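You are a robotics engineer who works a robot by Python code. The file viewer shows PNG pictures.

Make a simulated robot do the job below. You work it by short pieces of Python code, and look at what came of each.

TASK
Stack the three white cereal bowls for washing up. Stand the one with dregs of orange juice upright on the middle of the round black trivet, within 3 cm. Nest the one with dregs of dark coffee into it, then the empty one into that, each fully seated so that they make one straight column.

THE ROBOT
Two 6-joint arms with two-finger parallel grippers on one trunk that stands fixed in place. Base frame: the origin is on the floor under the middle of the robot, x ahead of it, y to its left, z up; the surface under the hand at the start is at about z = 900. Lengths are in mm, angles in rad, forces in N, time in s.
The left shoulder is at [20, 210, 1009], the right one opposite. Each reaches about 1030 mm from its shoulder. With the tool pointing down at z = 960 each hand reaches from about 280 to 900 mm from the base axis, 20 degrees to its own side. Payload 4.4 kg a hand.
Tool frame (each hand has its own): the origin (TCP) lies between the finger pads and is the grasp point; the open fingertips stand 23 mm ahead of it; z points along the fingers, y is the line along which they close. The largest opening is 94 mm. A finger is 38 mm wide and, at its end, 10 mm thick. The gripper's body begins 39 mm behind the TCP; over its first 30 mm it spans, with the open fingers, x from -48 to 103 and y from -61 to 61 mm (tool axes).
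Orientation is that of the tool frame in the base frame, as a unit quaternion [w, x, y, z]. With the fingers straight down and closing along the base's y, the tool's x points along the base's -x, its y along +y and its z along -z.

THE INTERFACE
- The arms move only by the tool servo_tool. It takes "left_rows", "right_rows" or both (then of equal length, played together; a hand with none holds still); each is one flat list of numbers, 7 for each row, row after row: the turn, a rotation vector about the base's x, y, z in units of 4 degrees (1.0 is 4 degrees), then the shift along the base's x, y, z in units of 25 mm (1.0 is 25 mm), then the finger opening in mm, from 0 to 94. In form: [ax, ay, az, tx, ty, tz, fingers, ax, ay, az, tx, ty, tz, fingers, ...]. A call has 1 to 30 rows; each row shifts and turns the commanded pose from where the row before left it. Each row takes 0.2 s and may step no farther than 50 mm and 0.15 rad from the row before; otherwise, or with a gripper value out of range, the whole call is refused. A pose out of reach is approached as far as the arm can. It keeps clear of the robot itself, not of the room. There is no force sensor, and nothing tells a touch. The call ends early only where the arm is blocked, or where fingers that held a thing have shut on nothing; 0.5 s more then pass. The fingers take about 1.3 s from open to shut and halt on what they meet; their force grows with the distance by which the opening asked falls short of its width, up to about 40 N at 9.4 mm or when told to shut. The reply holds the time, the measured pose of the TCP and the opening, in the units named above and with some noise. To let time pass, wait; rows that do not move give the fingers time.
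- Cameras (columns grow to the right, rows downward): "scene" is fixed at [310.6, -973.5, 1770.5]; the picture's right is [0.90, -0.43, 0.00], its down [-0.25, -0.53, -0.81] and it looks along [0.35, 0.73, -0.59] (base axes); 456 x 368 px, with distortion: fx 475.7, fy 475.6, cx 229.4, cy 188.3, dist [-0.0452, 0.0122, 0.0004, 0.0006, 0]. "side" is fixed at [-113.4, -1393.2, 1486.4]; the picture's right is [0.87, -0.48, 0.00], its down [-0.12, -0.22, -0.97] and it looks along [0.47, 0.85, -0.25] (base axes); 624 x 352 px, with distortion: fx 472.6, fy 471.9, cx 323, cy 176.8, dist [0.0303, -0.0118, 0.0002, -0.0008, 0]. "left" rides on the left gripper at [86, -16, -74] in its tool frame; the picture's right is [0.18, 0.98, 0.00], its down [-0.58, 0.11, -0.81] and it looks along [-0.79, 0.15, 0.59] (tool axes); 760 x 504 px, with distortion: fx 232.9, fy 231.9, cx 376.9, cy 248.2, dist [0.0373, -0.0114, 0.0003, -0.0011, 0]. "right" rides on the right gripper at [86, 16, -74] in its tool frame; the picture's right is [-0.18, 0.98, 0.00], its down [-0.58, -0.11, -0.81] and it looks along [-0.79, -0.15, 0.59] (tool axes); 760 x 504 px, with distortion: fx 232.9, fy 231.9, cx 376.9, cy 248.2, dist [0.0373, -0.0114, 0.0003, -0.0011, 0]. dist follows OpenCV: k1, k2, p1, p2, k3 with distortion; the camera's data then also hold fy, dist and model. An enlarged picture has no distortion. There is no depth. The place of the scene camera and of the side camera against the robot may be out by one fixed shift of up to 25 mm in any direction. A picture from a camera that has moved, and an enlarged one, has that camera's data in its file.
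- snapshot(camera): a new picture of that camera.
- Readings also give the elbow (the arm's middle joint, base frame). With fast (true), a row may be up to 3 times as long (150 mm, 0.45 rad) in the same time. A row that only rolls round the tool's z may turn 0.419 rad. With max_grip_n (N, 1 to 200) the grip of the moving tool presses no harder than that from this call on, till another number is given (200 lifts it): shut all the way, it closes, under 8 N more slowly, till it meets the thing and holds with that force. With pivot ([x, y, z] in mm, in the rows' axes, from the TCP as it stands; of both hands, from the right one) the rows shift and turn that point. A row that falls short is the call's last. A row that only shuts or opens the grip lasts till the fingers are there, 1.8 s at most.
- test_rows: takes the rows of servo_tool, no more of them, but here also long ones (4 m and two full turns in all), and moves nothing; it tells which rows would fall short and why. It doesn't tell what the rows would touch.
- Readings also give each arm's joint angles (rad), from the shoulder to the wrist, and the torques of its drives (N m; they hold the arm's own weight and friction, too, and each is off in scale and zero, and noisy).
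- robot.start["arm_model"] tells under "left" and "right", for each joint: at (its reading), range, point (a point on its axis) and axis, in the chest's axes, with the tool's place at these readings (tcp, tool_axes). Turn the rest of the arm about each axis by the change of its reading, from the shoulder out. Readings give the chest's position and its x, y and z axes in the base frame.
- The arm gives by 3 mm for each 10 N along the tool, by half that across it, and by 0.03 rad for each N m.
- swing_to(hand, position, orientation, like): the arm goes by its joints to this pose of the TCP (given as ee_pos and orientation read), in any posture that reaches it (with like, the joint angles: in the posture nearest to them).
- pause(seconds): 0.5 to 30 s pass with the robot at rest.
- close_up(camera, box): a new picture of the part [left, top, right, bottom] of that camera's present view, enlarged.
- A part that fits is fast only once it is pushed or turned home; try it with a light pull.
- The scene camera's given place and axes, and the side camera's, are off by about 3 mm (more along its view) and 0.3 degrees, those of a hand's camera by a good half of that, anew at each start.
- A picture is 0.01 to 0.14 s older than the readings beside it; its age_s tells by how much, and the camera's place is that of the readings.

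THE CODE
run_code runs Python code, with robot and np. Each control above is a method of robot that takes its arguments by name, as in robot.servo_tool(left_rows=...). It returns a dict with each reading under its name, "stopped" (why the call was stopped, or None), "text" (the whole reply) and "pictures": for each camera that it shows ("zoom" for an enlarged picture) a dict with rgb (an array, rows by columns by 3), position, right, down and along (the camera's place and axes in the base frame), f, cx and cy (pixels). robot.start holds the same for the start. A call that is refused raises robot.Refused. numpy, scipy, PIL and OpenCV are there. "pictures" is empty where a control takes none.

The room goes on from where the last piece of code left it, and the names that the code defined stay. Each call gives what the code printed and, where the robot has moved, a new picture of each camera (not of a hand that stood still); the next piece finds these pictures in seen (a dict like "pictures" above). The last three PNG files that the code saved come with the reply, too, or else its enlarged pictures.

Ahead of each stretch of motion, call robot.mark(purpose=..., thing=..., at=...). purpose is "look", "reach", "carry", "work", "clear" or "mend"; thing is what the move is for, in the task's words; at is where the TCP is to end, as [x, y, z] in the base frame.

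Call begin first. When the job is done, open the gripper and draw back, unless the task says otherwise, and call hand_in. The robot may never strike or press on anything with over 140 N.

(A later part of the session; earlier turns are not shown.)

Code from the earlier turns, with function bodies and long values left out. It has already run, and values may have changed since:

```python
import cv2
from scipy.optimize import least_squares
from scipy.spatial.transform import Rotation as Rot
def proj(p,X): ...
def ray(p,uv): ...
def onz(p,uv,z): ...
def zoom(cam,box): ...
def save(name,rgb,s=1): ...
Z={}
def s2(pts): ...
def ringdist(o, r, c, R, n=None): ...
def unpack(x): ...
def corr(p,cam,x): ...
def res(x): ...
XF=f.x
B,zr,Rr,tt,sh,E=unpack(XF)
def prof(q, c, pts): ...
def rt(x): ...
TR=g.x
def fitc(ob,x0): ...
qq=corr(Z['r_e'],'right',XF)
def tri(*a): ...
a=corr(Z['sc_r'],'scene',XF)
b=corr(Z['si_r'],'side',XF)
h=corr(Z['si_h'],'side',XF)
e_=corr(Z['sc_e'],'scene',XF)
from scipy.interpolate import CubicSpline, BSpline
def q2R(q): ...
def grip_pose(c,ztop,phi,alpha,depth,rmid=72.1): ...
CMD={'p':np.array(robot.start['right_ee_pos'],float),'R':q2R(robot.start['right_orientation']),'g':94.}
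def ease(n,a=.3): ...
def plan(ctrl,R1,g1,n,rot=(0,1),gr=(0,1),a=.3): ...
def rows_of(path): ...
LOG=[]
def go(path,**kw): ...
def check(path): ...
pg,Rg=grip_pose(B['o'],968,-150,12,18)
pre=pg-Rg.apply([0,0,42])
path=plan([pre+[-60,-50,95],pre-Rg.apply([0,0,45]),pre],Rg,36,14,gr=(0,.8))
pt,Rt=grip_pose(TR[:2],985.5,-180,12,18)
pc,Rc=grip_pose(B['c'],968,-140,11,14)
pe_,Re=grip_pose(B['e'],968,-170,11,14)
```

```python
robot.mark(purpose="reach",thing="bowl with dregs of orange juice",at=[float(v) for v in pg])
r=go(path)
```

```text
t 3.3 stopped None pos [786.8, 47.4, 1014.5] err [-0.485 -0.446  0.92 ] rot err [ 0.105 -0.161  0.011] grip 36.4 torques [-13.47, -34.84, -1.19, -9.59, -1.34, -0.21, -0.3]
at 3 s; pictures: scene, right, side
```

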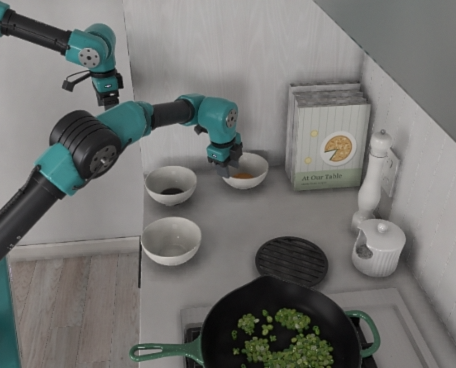

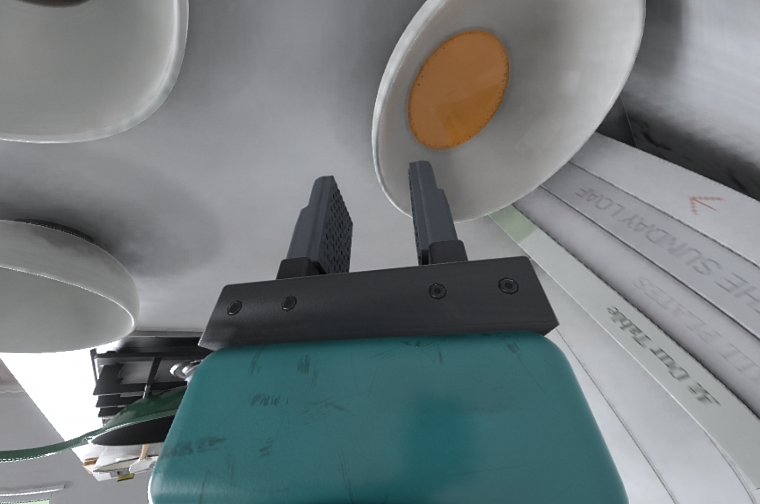

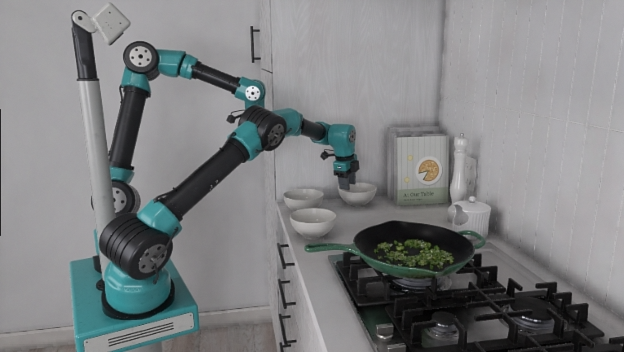

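```python
def circ(c,R,n=(0,0,1),N=90):
    n=np.array(n,float)/np.linalg.norm(n); a=np.cross([0,1,0],n); a/=np.linalg.norm(a); b=np.cross(n,a)
    t=np.linspace(0,2*np.pi,N,endpoint=False); return np.array(c)+R*(np.cos(t)[:,None]*a+np.sin(t)[:,None]*b)
def overlay(p,sets,name,s=1):
    im=cv2.resize(np.ascontiguousarray(p['rgb']).astype(np.uint8),None,fx=s,fy=s,interpolation=cv2.INTER_CUBIC)
    cols=[(255,0,0),(0,200,0),(0,80,255),(255,0,255),(255,255,0)]
    for i,X in enumerate(sets):
        X=np.atleast_2d(X); X=X[(X-p['position'])@p['along']>5]
        for u in (proj(p,X)+.5)*s-.5:
            if abs(u).max()<5000: cv2.circle(im,(int(round(u[0])),int(round(u[1]))),1,cols[i%5],-1)
    save(name,im)
def tips(r):
    R=q2R(r['right_orientation']);g=r['right_grip_width']/2
    return np.array(r['right_ee_pos'])+R.apply([[x,s*(g+d),23] for x in(-19,19) for s in(-1,1) for d in(0,10)])
Z['r1']=zoom('right',[290,0,660,245])
Z['si1']=zoom('side',[316,160,396,210])
Z['sc1']=zoom('scene',[200,138,276,200])
S=[circ(np.r_[B['o'],966.5],75.1),tips(r),circ(np.r_[B['o'],913],37.7)]
overlay(Z['r1'],S,'a.png',2);overlay(corr(Z['si1'],'side',XF),S,'b.png',2);overlay(corr(Z['sc1'],'scene',XF),S,'c.png',2)
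```

```text
at 3 s; pictures: a.png, b.png, c.png
```

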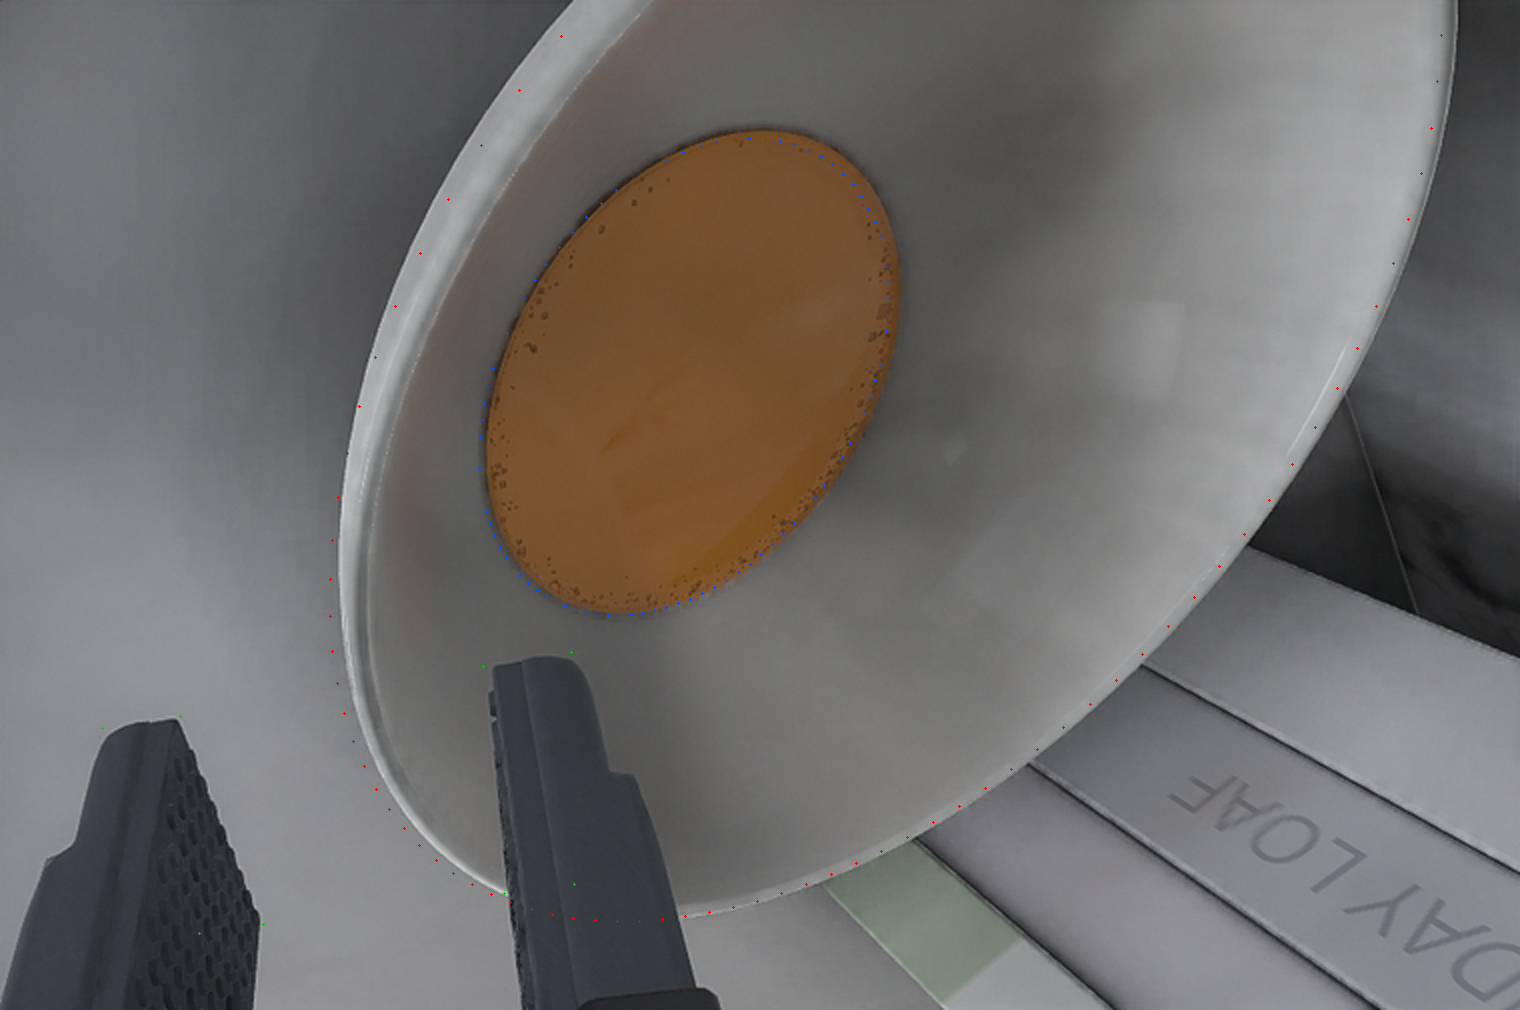

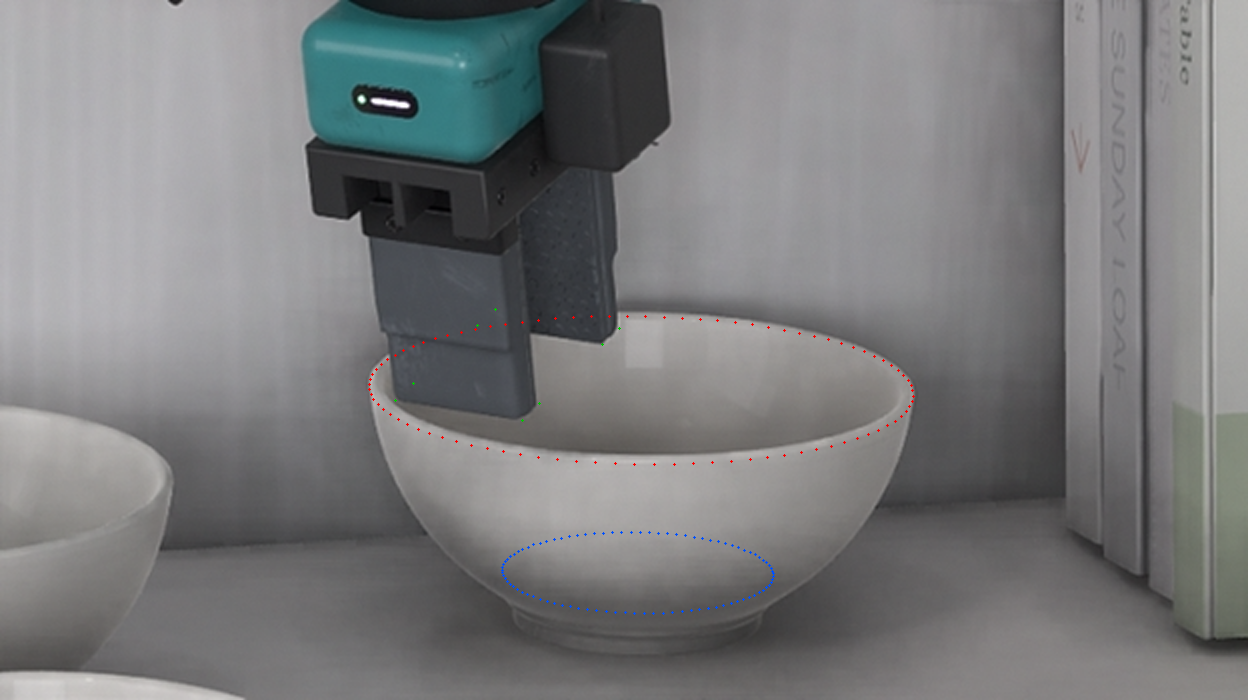

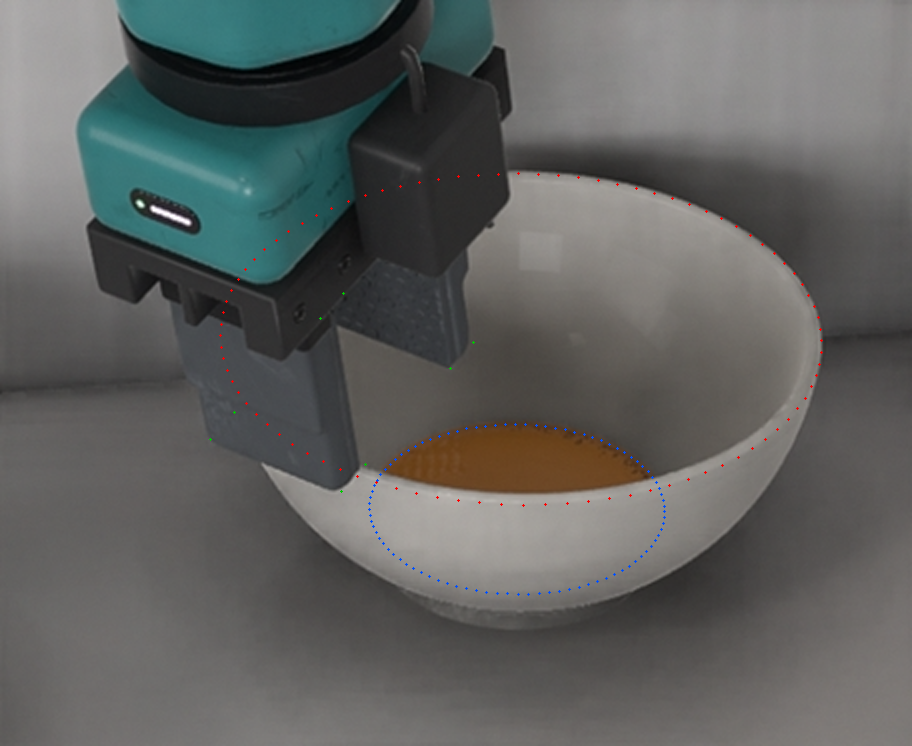

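```python
def fitrim(ob,x0,tilt=False,R=73.2,t=1.9):
    def r(x):
        n=[x[3],x[4],1] if tilt else None; out=[]
        for q,po,pi in ob:
            if len(po): out.append(ringdist(q['position'],ray(q,po),x[:3],R,n)-t)
            if len(pi): out.append(ringdist(q['position'],ray(q,pi),x[:3],R,n)+t)
        return np.concatenate(out)
    g=least_squares(r,np.r_[x0,0,0] if tilt else x0,x_scale=[1,1,1,.01,.01] if tilt else 1.); return g.x,g.fun
ob=[(Z['r1'],s2([(338,570),(343,660),(365,745),(410,830),(470,878),(720,912),(825,882),(920,836),(1030,762),(1142,664),(1248,545),(1345,393),(1415,230),(1450,90),(1457,10)]),s2([(652,0),(560,105),(490,205),(430,320),(395,420)]))]
print(fitrim(ob,[858,89,966.5]));print(fitrim(ob,[858,89,966.5],True))
print(fitrim(ob,[858,89,966.5],R=72.9,t=2.2))
```

```text
(array([859.257,  89.723, 966.464]), array([-0.211, -0.366, -0.398,  0.413, -0.041, -0.006,  0.29 ,  0.206, -0.019, -0.031,  0.133, -0.14 , -0.293, -0.109,  0.009,  0.169,  0.178,
        0.269,  0.204, -0.114]))
(array([859.214,  90.064, 966.564,   0.002,   0.008]), array([-0.082, -0.201, -0.233,  0.507, -0.047, -0.24 ,  0.078,  0.05 , -0.088, -0.008,  0.23 , -0.001, -0.162, -0.024,  0.052, -0.081, -0.004,
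        0.155,  0.171, -0.076]))
(array([858.839,  90.02 , 966.512]), array([-0.522, -0.607, -0.549,  0.376,  0.004,  0.129,  0.414,  0.315,  0.066,  0.025,  0.153, -0.166, -0.373, -0.243, -0.16 ,  0.283,  0.304,
        0.413,  0.377,  0.095]))
at 3 s; pictures: none, as the robot has not moved
```

```python
pg,Rg=grip_pose(np.array([859.2,89.8]),968,-150,12,18.5)
robot.mark(purpose="reach",thing="bowl with dregs of orange juice",at=[float(v) for v in pg])
path=plan([pg],Rg,22,5,a=.4)+[(pg,Rg,0.)]
r=go(path)
```

```text
t 5.3 stopped None pos [796.5, 52.6, 974.0] err [ 0.844 -0.513  2.003] rot err [ 0.521 -1.06  -0.056] grip 7.5 torques [-12.07, -32.76, -1.56, -7.52, -1.02, 0.92, -0.24]
at 5 s; pictures: scene, right, side
```

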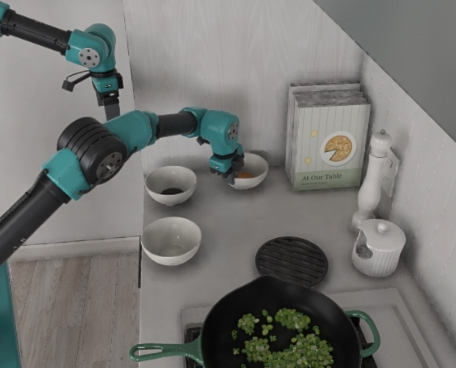

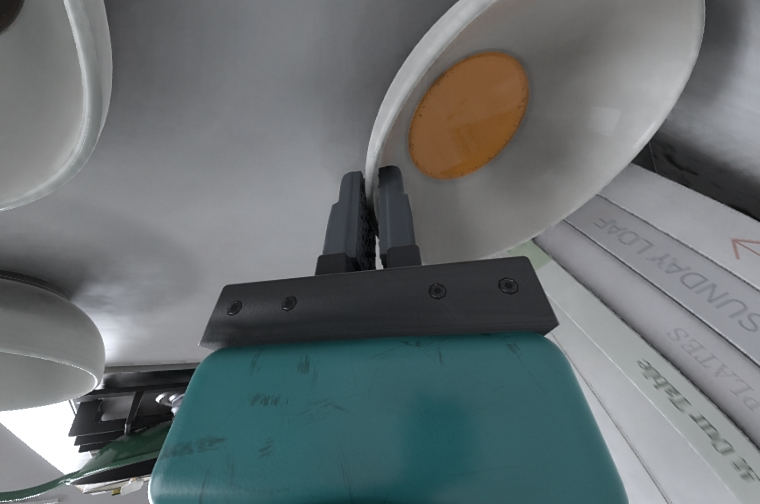

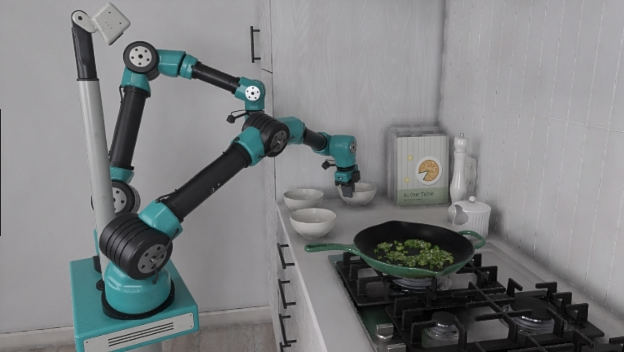

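```python
Z['r2']=zoom('right',[320,0,720,275])
Z['si2']=zoom('side',[316,165,396,215])
S=[circ([859.2,89.8,966.5],75.1),tips(r),circ([859.2,89.8,913],37.7)]
overlay(Z['r2'],S,'a.png',2);overlay(corr(Z['si2'],'side',XF),S,'b.png',2)
```

```text
at 5 s; pictures: a.png, b.png
```

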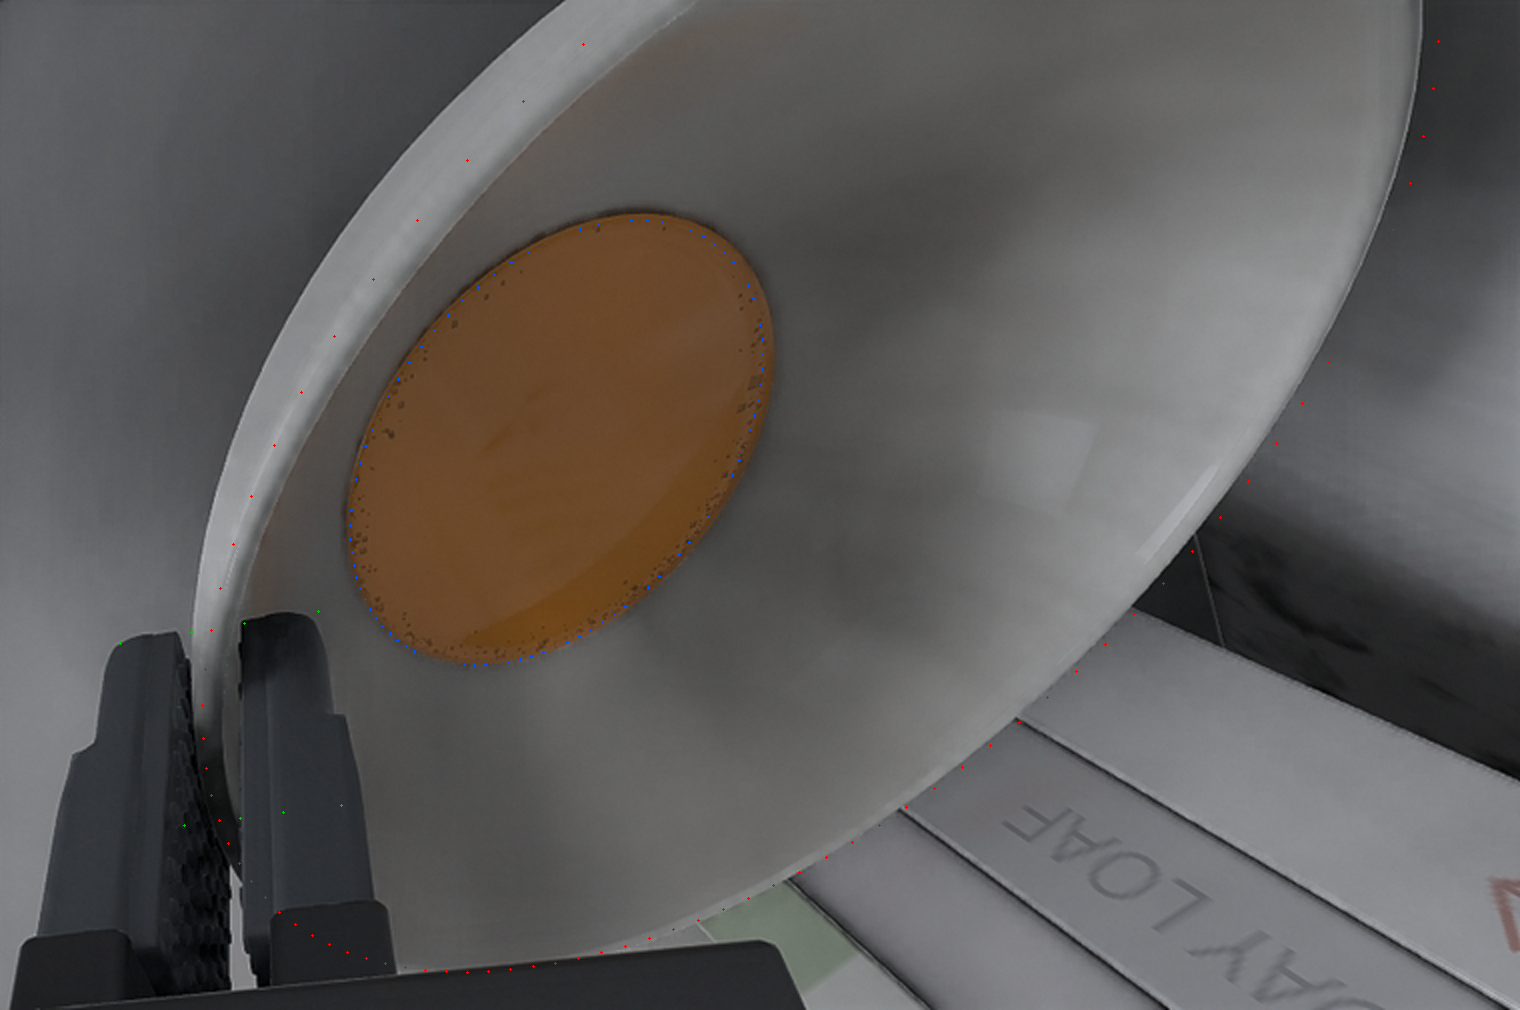

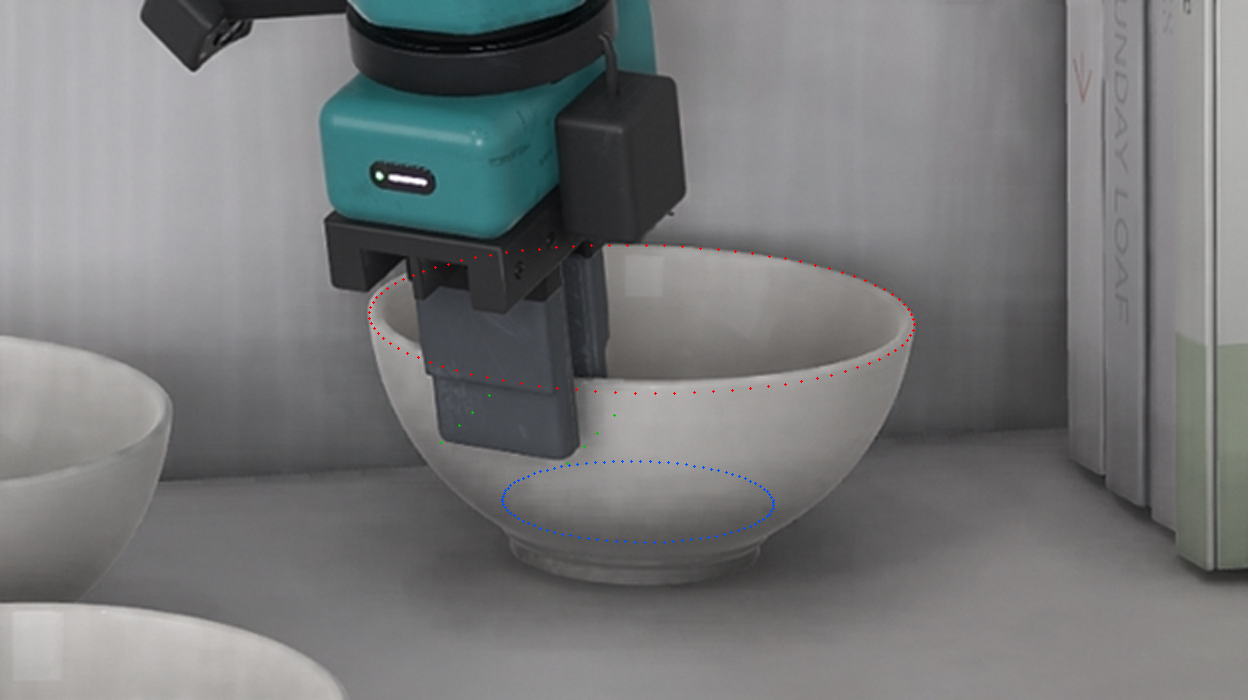

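```python
ob=[(Z['r2'],s2([(700,922),(790,878),(900,806),(1016,716),(1133,607),(1195,532),(1290,392),(1360,265),(1405,135),(1422,20)]),s2([(697,0),(600,80),(500,172),(400,292),(330,398),(280,490)]))]
x,fu=fitrim(ob,[858,89,966.5],True);print(x,fu,np.degrees(x[3:]))
def inhand(x,r):
    R=q2R(r['right_orientation']); n=np.array([x[3],x[4],1]); n/=np.linalg.norm(n)
    c=R.inv().apply(x[:3]-np.array(r['right_ee_pos'])); nt=R.inv().apply(n)
    print('centre in tool',c,'normal',nt,'alpha',np.degrees(np.arctan2(nt[1],-nt[2])),'side lean',np.degrees(np.arcsin(nt[0])))
    return c,nt
ch,nh=inhand(x,r)
def place_pose(ch,nh,target,phi,n=(0,0,1)):
    _,R0=grip_pose(np.zeros(2),0,phi,15,15)
    n=np.array(n,float)/np.linalg.norm(n)
    a=R0.apply(nh); v=np.cross(a,n); R1=Rot.from_rotvec(v/np.linalg.norm(v)*np.arcsin(np.linalg.norm(v)))*R0
    return np.array(target)-R1.apply(ch),R1
pt,Rt=place_pose(ch,nh,[811,-275,917.5+66.5],-180)
hov=pt+[0,0,22]
path=plan([pg+[0,0,60],pg+[-15,-60,85],hov+[0,70,50],hov+[0,0,35],hov],Rt,0,16,rot=(.08,.92))
check(path);print(np.array([p for p,_,_ in path]))
```

```text
[857.205  89.574 966.694   0.02    0.015] [ 0.009  0.127 -0.287 -0.091  0.398  0.097 -0.278 -0.016 -0.014  0.049  0.074 -0.117  0.081 -0.001 -0.084  0.047] [1.148 0.849]
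centre in tool [ 1.748 67.521 23.311] normal [ 0.001  0.252 -0.968] alpha 14.59646616871481 side lean 0.08563885256115547
max step 34.57082480970269 0.06606565209471257
every row is in reach
[[ 795.651   53.094  974.573]
 [ 795.506   52.512  985.841]
 [ 794.479   48.328 1006.87 ]
 [ 790.649   32.342 1031.393]
 [ 783.777    2.601 1046.004]
 [ 776.423  -30.571 1052.251]
 [ 769.277  -64.213 1055.736]
 [ 762.45   -98.046 1057.702]
 [ 756.05  -132.01  1058.47 ]
 [ 750.251 -166.089 1058.102]
 [ 745.397 -200.273 1056.414]
 [ 741.953 -233.891 1052.095]
 [ 740.203 -261.561 1041.556]
 [ 739.804 -274.629 1025.039]
 [ 739.783 -276.693 1014.064]
 [ 739.783 -276.756 1011.54 ]]
at 5 s; pictures: scene, side
```

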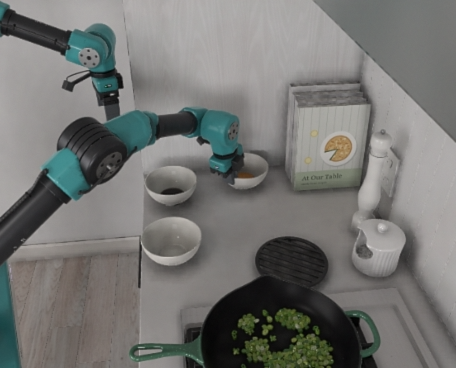

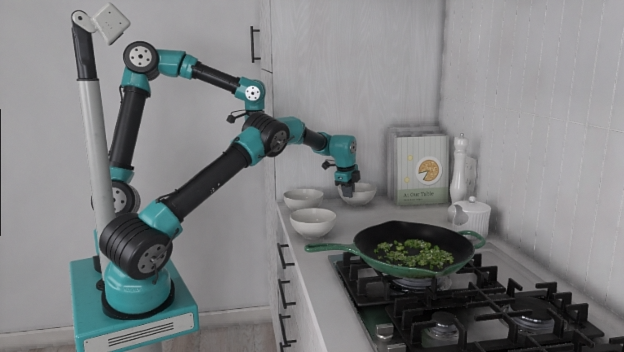

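```python
robot.mark(purpose="carry",thing="bowl with dregs of orange juice",at=[float(v) for v in pt])
r=go(path)
Z['r3']=zoom('right',[320,0,720,275])
Z['si3']=zoom('side',[365,165,465,235])
Z['sc3']=zoom('scene',[240,195,345,295])
R_=q2R(r['right_orientation']);cw=np.array(r['right_ee_pos'])+R_.apply(ch)
S=[circ(cw,75.1,R_.apply(nh)),tips(r),circ(TR[:3],TR[3])]
overlay(Z['r3'],S,'a.png',2);overlay(corr(Z['si3'],'side',XF),S,'b.png',2);overlay(corr(Z['sc3'],'scene',XF),S,'c.png',2)
```

```text
t 9.0 stopped None pos [739.7, -277.3, 1011.0] err [-0.083 -0.544 -0.54 ] rot err [0.205 0.135 0.283] grip 6.2 torques [-12.75, -32.41, -1.37, -10.71, -1.63, -0.62, -0.22]
at 9 s; pictures: scene, right, side, a.png, b.png, c.png
```

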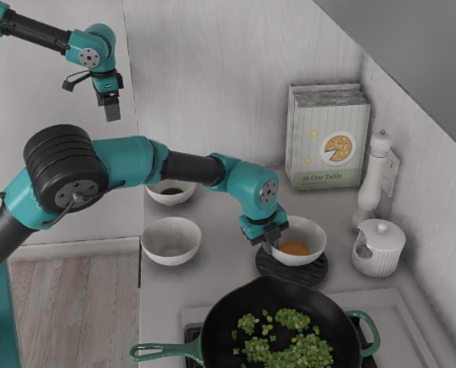

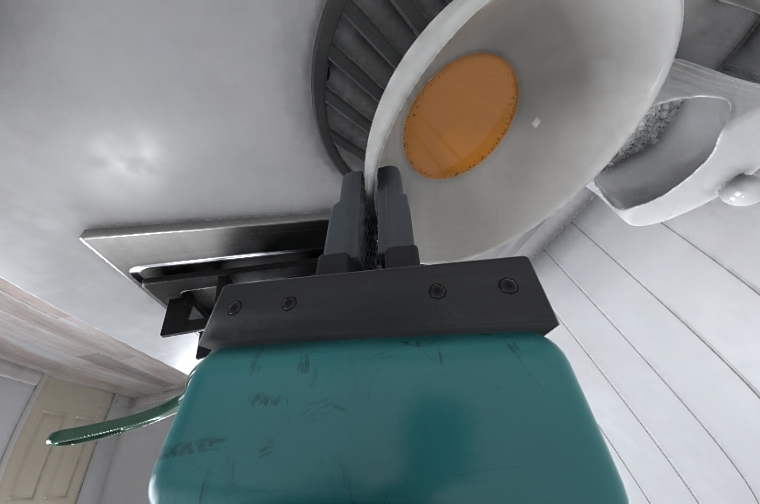

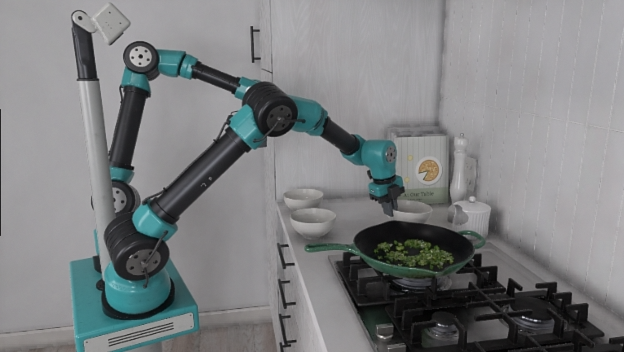

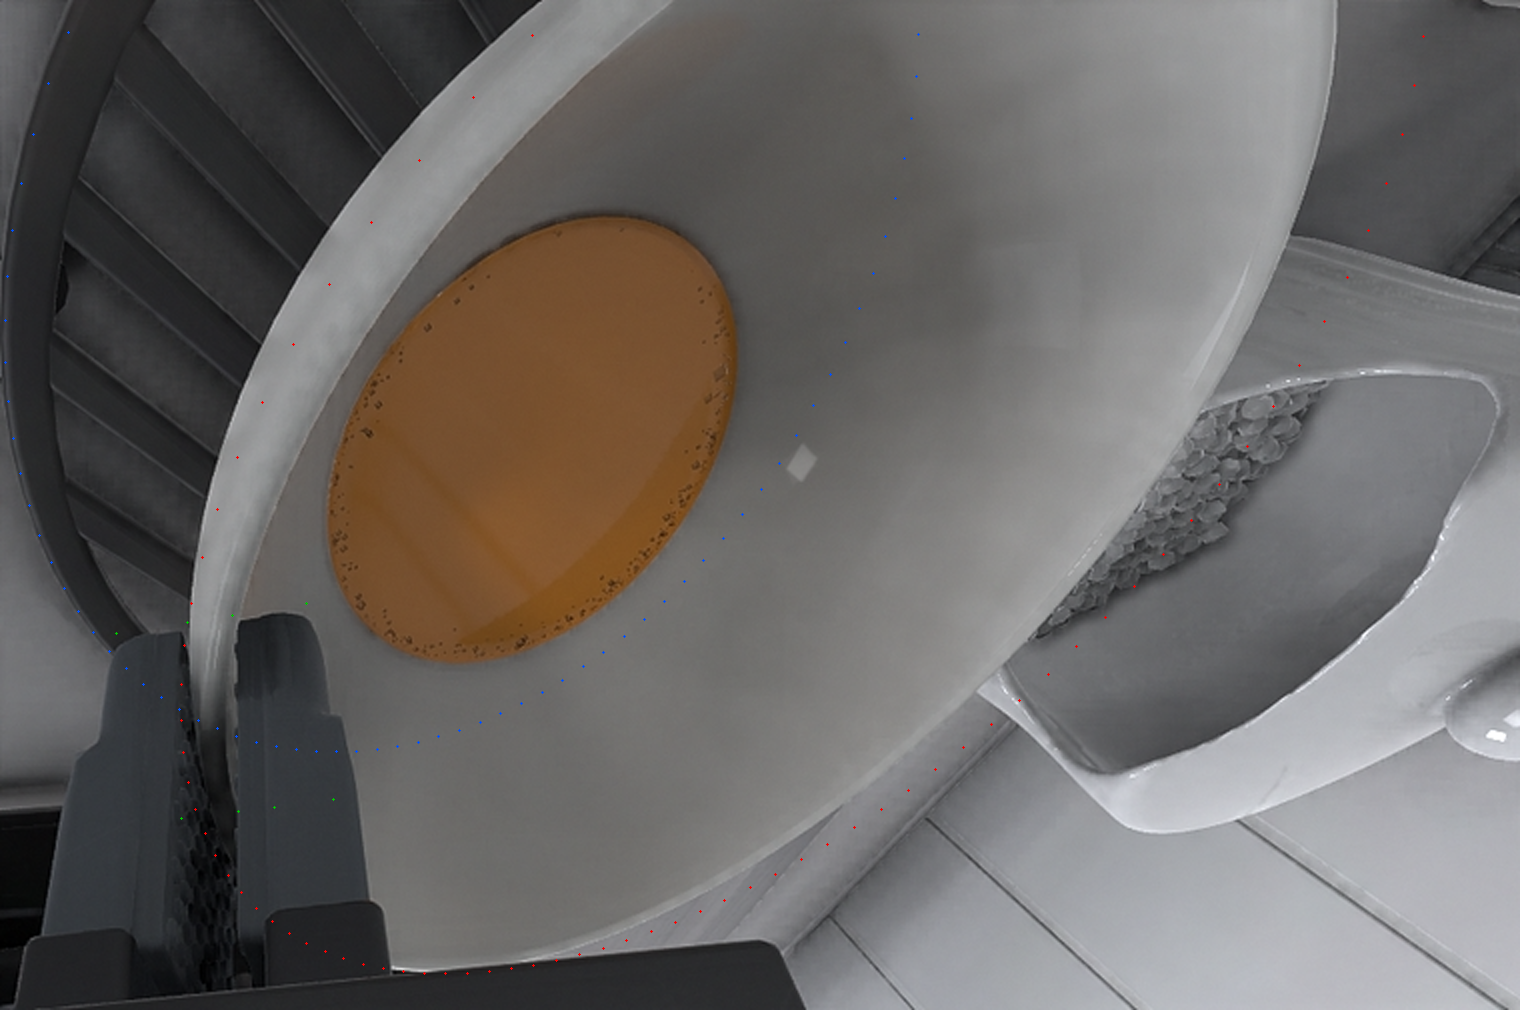

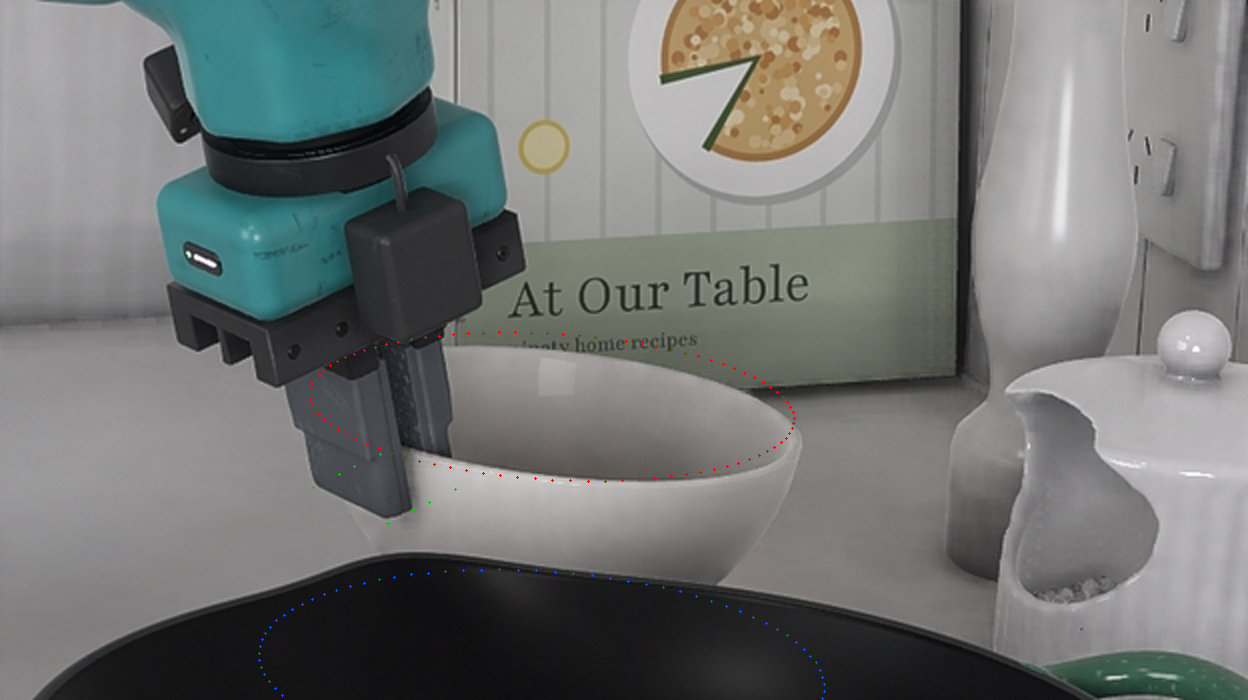

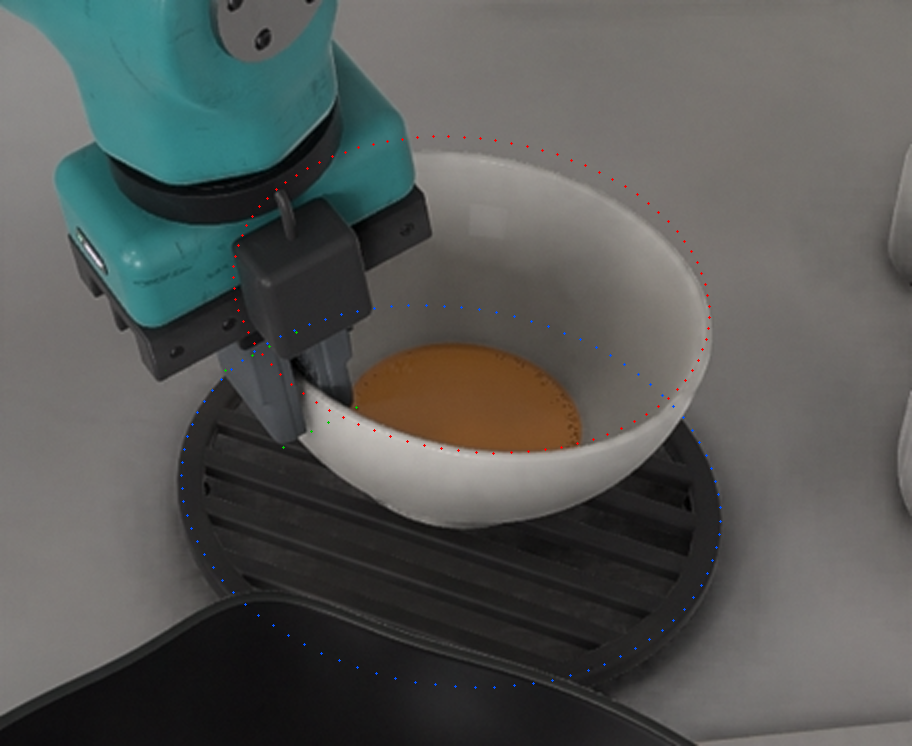

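```python
def cam_in_tool(r,p):
    R=q2R(r['right_orientation']).inv()
    return {'position':R.apply(p['position']-np.array(r['right_ee_pos'])),**{a:R.apply(p[a]) for a in('right','down','along')}}
print(cam_in_tool(robot.start,robot.start['pictures']['right']))
for i in range(4):
    s=robot.snapshot(camera='right'); p=list(s['pictures'].values())[0]
    print(s.keys() if i==0 else '', p['position'],p['along'], s.get('right_ee_pos'),s.get('right_orientation'),s.get('time_s'))
    if 'right_ee_pos' in s: print(cam_in_tool(s,p))
obh=[(Z['r3'],s2([(560,958),(660,915),(760,858),(840,805),(978,690),(1060,597),(1140,502),(1200,410),(1290,235),(1325,110),(1337,10)]),s2([(674,0),(580,78),(480,182),(400,285),(330,393),(270,520)]))]
obs_=[(corr(Z['sc3'],'scene',XF),s2([(420,151),(480,154),(560,174),(640,220),(690,275),(712,340)]),s2([(360,408),(430,437),(500,451),(575,448)])),
(corr(Z['si3'],'side',XF),s2([(460,346),(550,349),(650,363),(740,390),(790,420),(801,440)]),s2([(460,460),(560,476),(660,480),(740,472)]))]
for ob in(obh,obs_):
    x,fu=fitrim(ob,cw,True);print(x,fu.std(),np.degrees(x[3:]));inhand(x,r)
```

```text
{'position': array([ 87. ,  15.5, -75.7]), 'right': array([-0.183,  0.983, -0.   ]), 'down': array([-0.582, -0.108, -0.806]), 'along': array([-0.793, -0.147,  0.592])}
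dict_keys(['stopped', 'text', 'taken', 'pictures']) [ 736.1 -192.  1089.4] [ 0.005 -0.79  -0.613] None None None
 [ 736.1 -192.  1089.4] [ 0.005 -0.79  -0.613] None None None
 [ 736.1 -192.  1089.4] [ 0.005 -0.79  -0.613] None None None
 [ 736.1 -192.  1089.4] [ 0.005 -0.79  -0.613] None None None
[ 810.934 -276.498 1002.115    0.079   -0.008] 0.22093968892959057 [ 4.539 -0.439]
centre in tool [ 0.407 66.761 26.396] normal [-0.003  0.325 -0.946] alpha 18.98928167619368 side lean -0.16936921532682575
[ 811.34  -278.44  1002.071    0.074   -0.007] 0.562110312338075 [ 4.253 -0.426]
centre in tool [-1.538 67.136 26.528] normal [-0.003  0.321 -0.947] alpha 18.704538439353275 side lean -0.15573943191602396
at 9 s; pictures: none, as the robot has not moved
```

```python
tob=[(corr(Z['r_t'],'right',XF),[(200,378),(280,419),(380,435),(470,423),(550,386)],[(190,198),(240,160),(300,136),(370,127),(440,137),(500,157),(540,183),(570,216)]),
(corr(Z['l_t'],'left',XF),[(0,318),(100,366),(220,414),(340,450),(450,470)],[(20,84),(70,96),(150,122),(270,171),(370,222),(450,275),(510,323)]),
(corr(Z['sc_t'],'scene',XF),s2([(120,205),(200,145),(300,106),(420,93),(540,108),(660,152),(760,220)]),s2([(103,410),(130,468),(160,500),(620,611),(690,584),(760,524),(800,462)])),
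(Z['r3'],s2([(35,535),(80,620)]),s2([(145,25),(113,78),(78,178),(62,240),(50,340),(52,400)]))]
def rt(x):
    return np.concatenate([np.r_[ringdist(q['position'],ray(q,a),x[:3],x[3]),ringdist(q['position'],ray(q,b),x[:3],x[4])] for q,a,b in tob])
g=least_squares(rt,[811,-275,917,89,80]); print(g.x,g.fun)
```

```text
[ 810.57  -276.031  918.038   88.379   81.9  ] [-1.41  -1.487 -0.963 -0.373  0.907 -0.831 -0.594  0.201  0.792  0.431  1.138  1.28   1.258  0.932  0.666  0.752  0.844  1.158 -0.786 -0.485 -0.47
 -0.282 -0.042 -0.482 -0.32  -0.588 -0.77  -0.187  0.028 -0.008 -0.058  0.361  0.249  1.168  0.654  0.796  0.946 -0.399 -0.49   0.7    0.419 -0.728
 -0.2   -0.592 -0.571 -0.739 -1.093]
at 9 s; pictures: none, as the robot has not moved
```

```python
def cmd_read():
    q=CMD['R'].as_quat(); return {'right_ee_pos':CMD['p'],'right_orientation':[q[3],q[0],q[1],q[2]]}
x=np.array([811.0,-277.0,1002.1,0.077,-0.0075])
ch,nh=inhand(x,cmd_read())
pt,Rt=place_pose(ch,nh,[810.8,-275.6,983.3],-180)
print(pt)
robot.mark(purpose="carry",thing="bowl with dregs of orange juice",at=[float(v) for v in pt])
r=go(plan([pt],Rt,0,6,rot=(0,.75),a=.45))
Z['r4']=zoom('right',[320,0,720,275])
Z['si4']=zoom('side',[365,165,465,235])
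Z['sc4']=zoom('scene',[240,195,345,295])
cw=np.array([810.8,-275.6,984.5])
S=[circ(cw,75.1),tips(r),circ(TR[:3],TR[3])]
overlay(Z['r4'],S,'a.png',2);overlay(corr(Z['si4'],'side',XF),S,'b.png',2);overlay(corr(Z['sc4'],'scene',XF),S,'c.png',2)
```

```text
centre in tool [-0.258 66.539 27.082] normal [-0.006  0.326 -0.946] alpha 18.99951092555031 side lean -0.3430328424293105
[ 739.069 -275.304  987.243]
t 10.3 stopped None pos [739.8, -276.1, 989.6] err [ 0.731 -0.796  2.357] rot err [ 0.17  -0.205  0.066] grip 6.2 torques [-11.85, -28.54, -1.34, -8.73, -1.19, -0.52, -0.33]
at 10 s; pictures: scene, right, side, a.png, b.png, c.png
```

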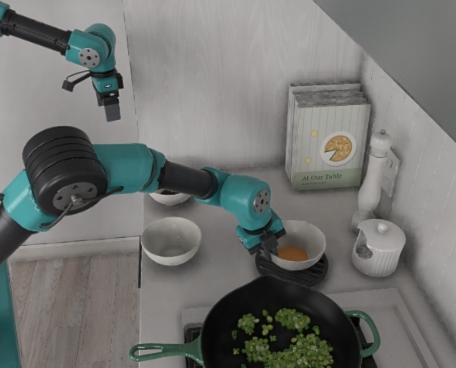

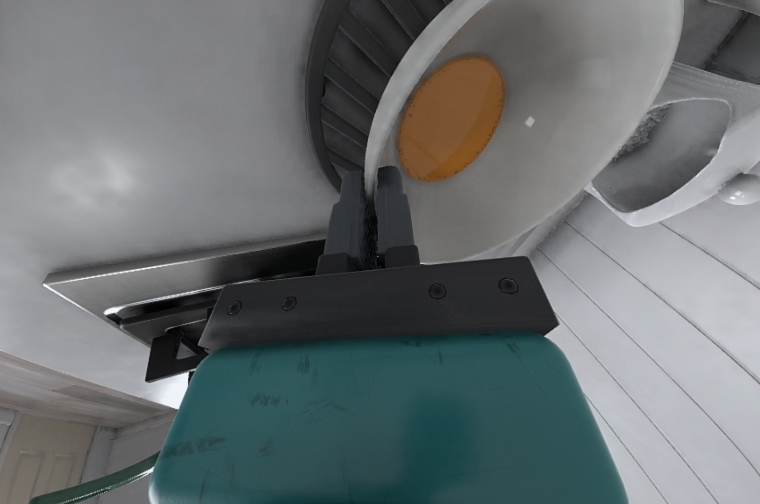

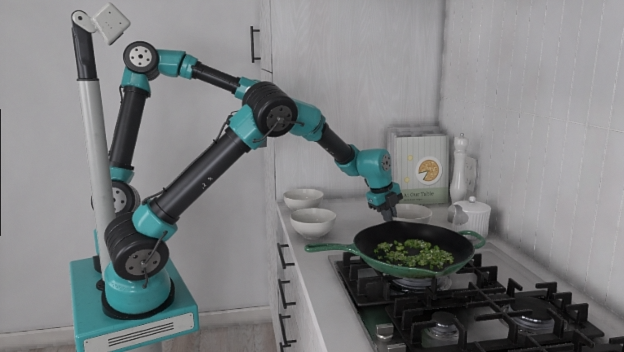

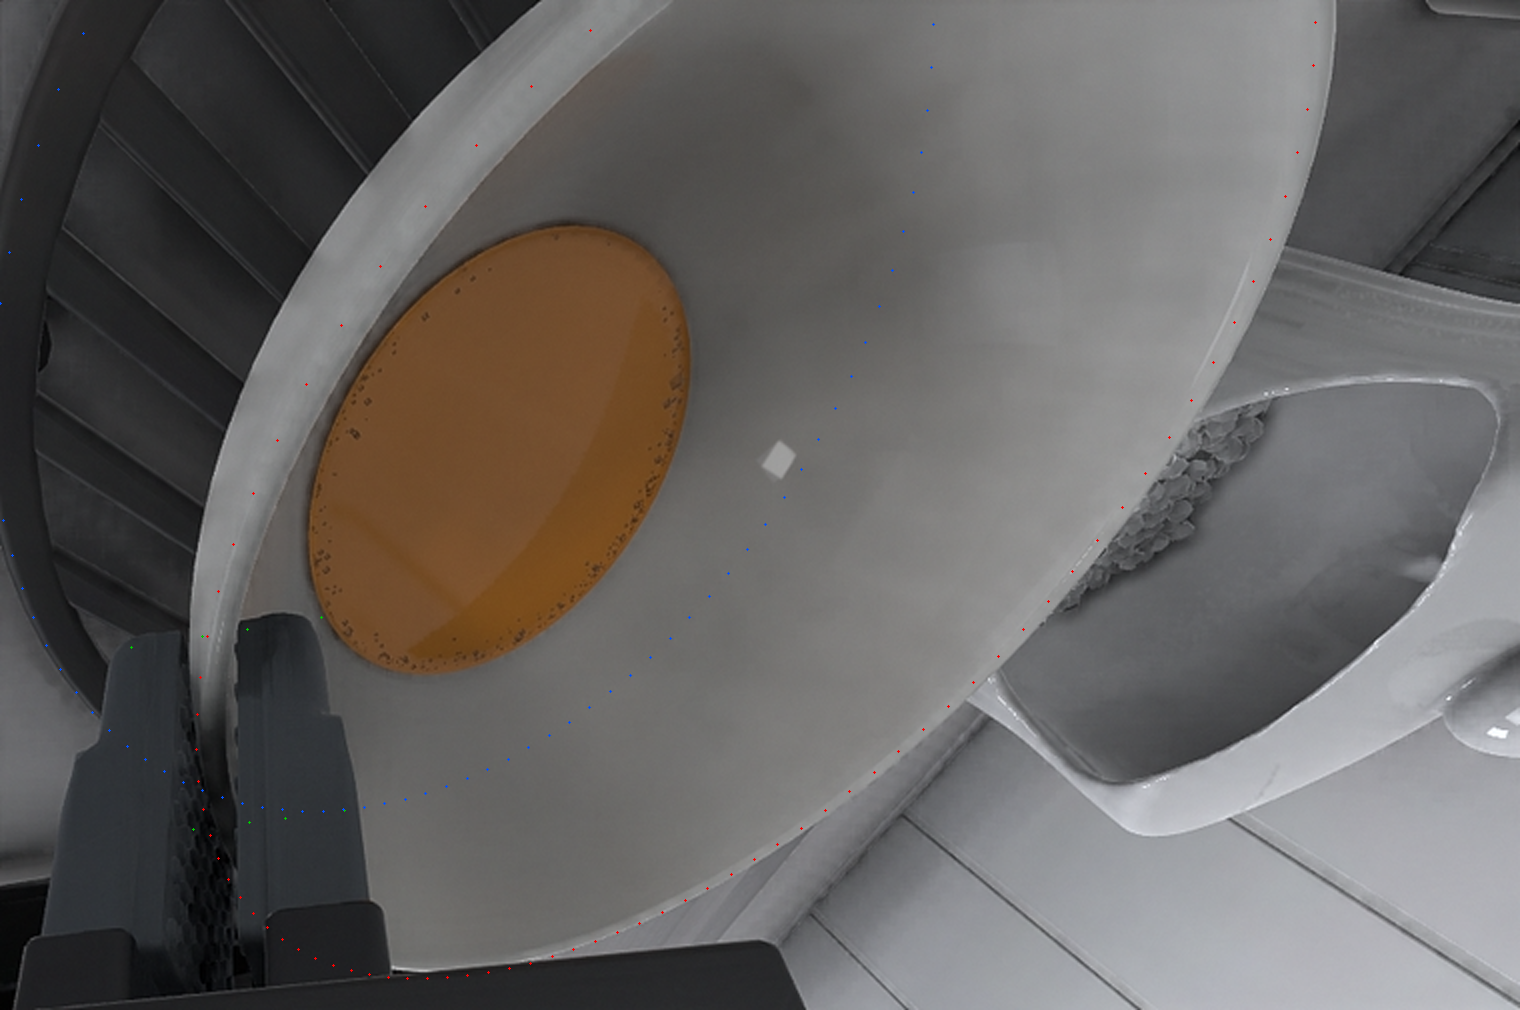

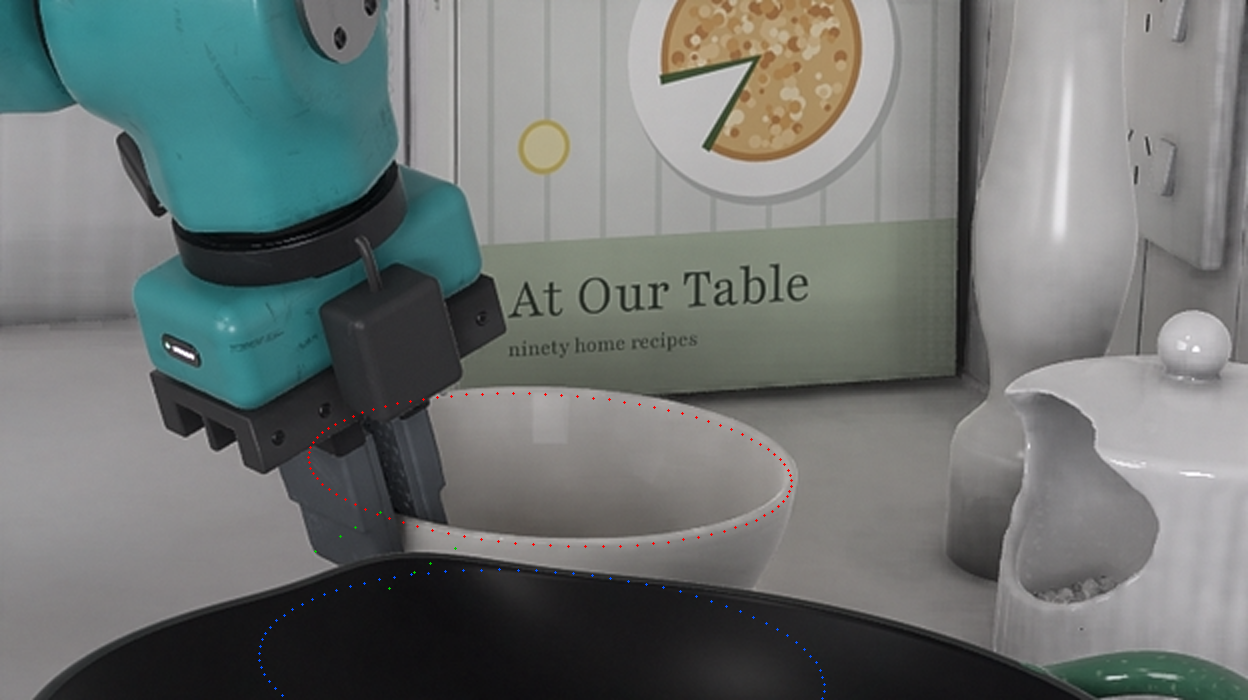

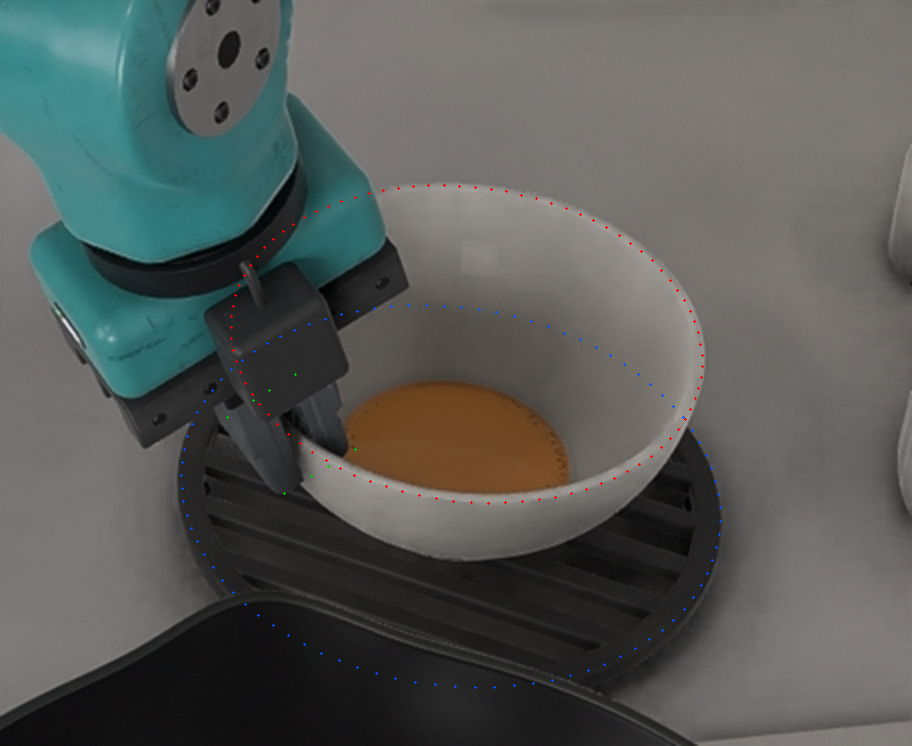

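```python
def L(v): return [float(a) for a in v]
def release_and_reach(name,nxt,pg,Rg,n):
    p0,R0=CMD['p'].copy(),CMD['R']
    robot.mark(purpose="clear",thing=name,at=L(p0))
    go([(p0,R0,22.)])
    pre=pg-Rg.apply([0,0,38])
    robot.mark(purpose="reach",thing=nxt,at=L(pg))
    a=p0-R0.apply([0,0,60]); b=pre-Rg.apply([0,0,35])
    m1=a*.85+b*.15; m2=a*.2+b*.8; m1[2]=a[2]+25; m2[2]=b[2]+20
    return go(plan([a,m1,m2,b,pre],Rg,34,n,rot=(.1,.95),gr=(.15,.8)))
pg,Rg=grip_pose(B['c'],968,-150,16,14)
r=release_and_reach("bowl with dregs of orange juice","bowl with dregs of dark coffee",pg,Rg,15)
Z['r5']=zoom('right',[290,0,690,265])
Z['si5']=zoom('side',[375,185,445,230])
Z['sc5']=zoom('scene',[250,212,345,292])
S=[circ(cw,75.1),tips(r),circ(TR[:3],TR[3]),circ(np.r_[B['c'],966.5],75.1)]
overlay(Z['r5'],S,'a.png',2);overlay(corr(Z['si5'],'side',XF),S,'b.png',2);overlay(corr(Z['sc5'],'scene',XF),S,'c.png',2)
```

```text
t 10.9 stopped None pos [739.6, -276.0, 987.0] err [ 0.531 -0.696 -0.243] rot err [ 0.17  -0.205  0.066] grip 22.0 torques [-11.74, -28.91, -1.38, -8.67, -1.21, -0.31, -0.23]
t 14.2 stopped None pos [561.1, 65.2, 1011.3] err [-0.606 -0.077 -1.337] rot err [ 0.016 -0.066  0.034] grip 35.2 torques [-8.81, -23.8, -1.58, -8.4, -1.09, -0.25, -0.3]
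at 14 s; pictures: scene, right, side, a.png, b.png, c.png
```

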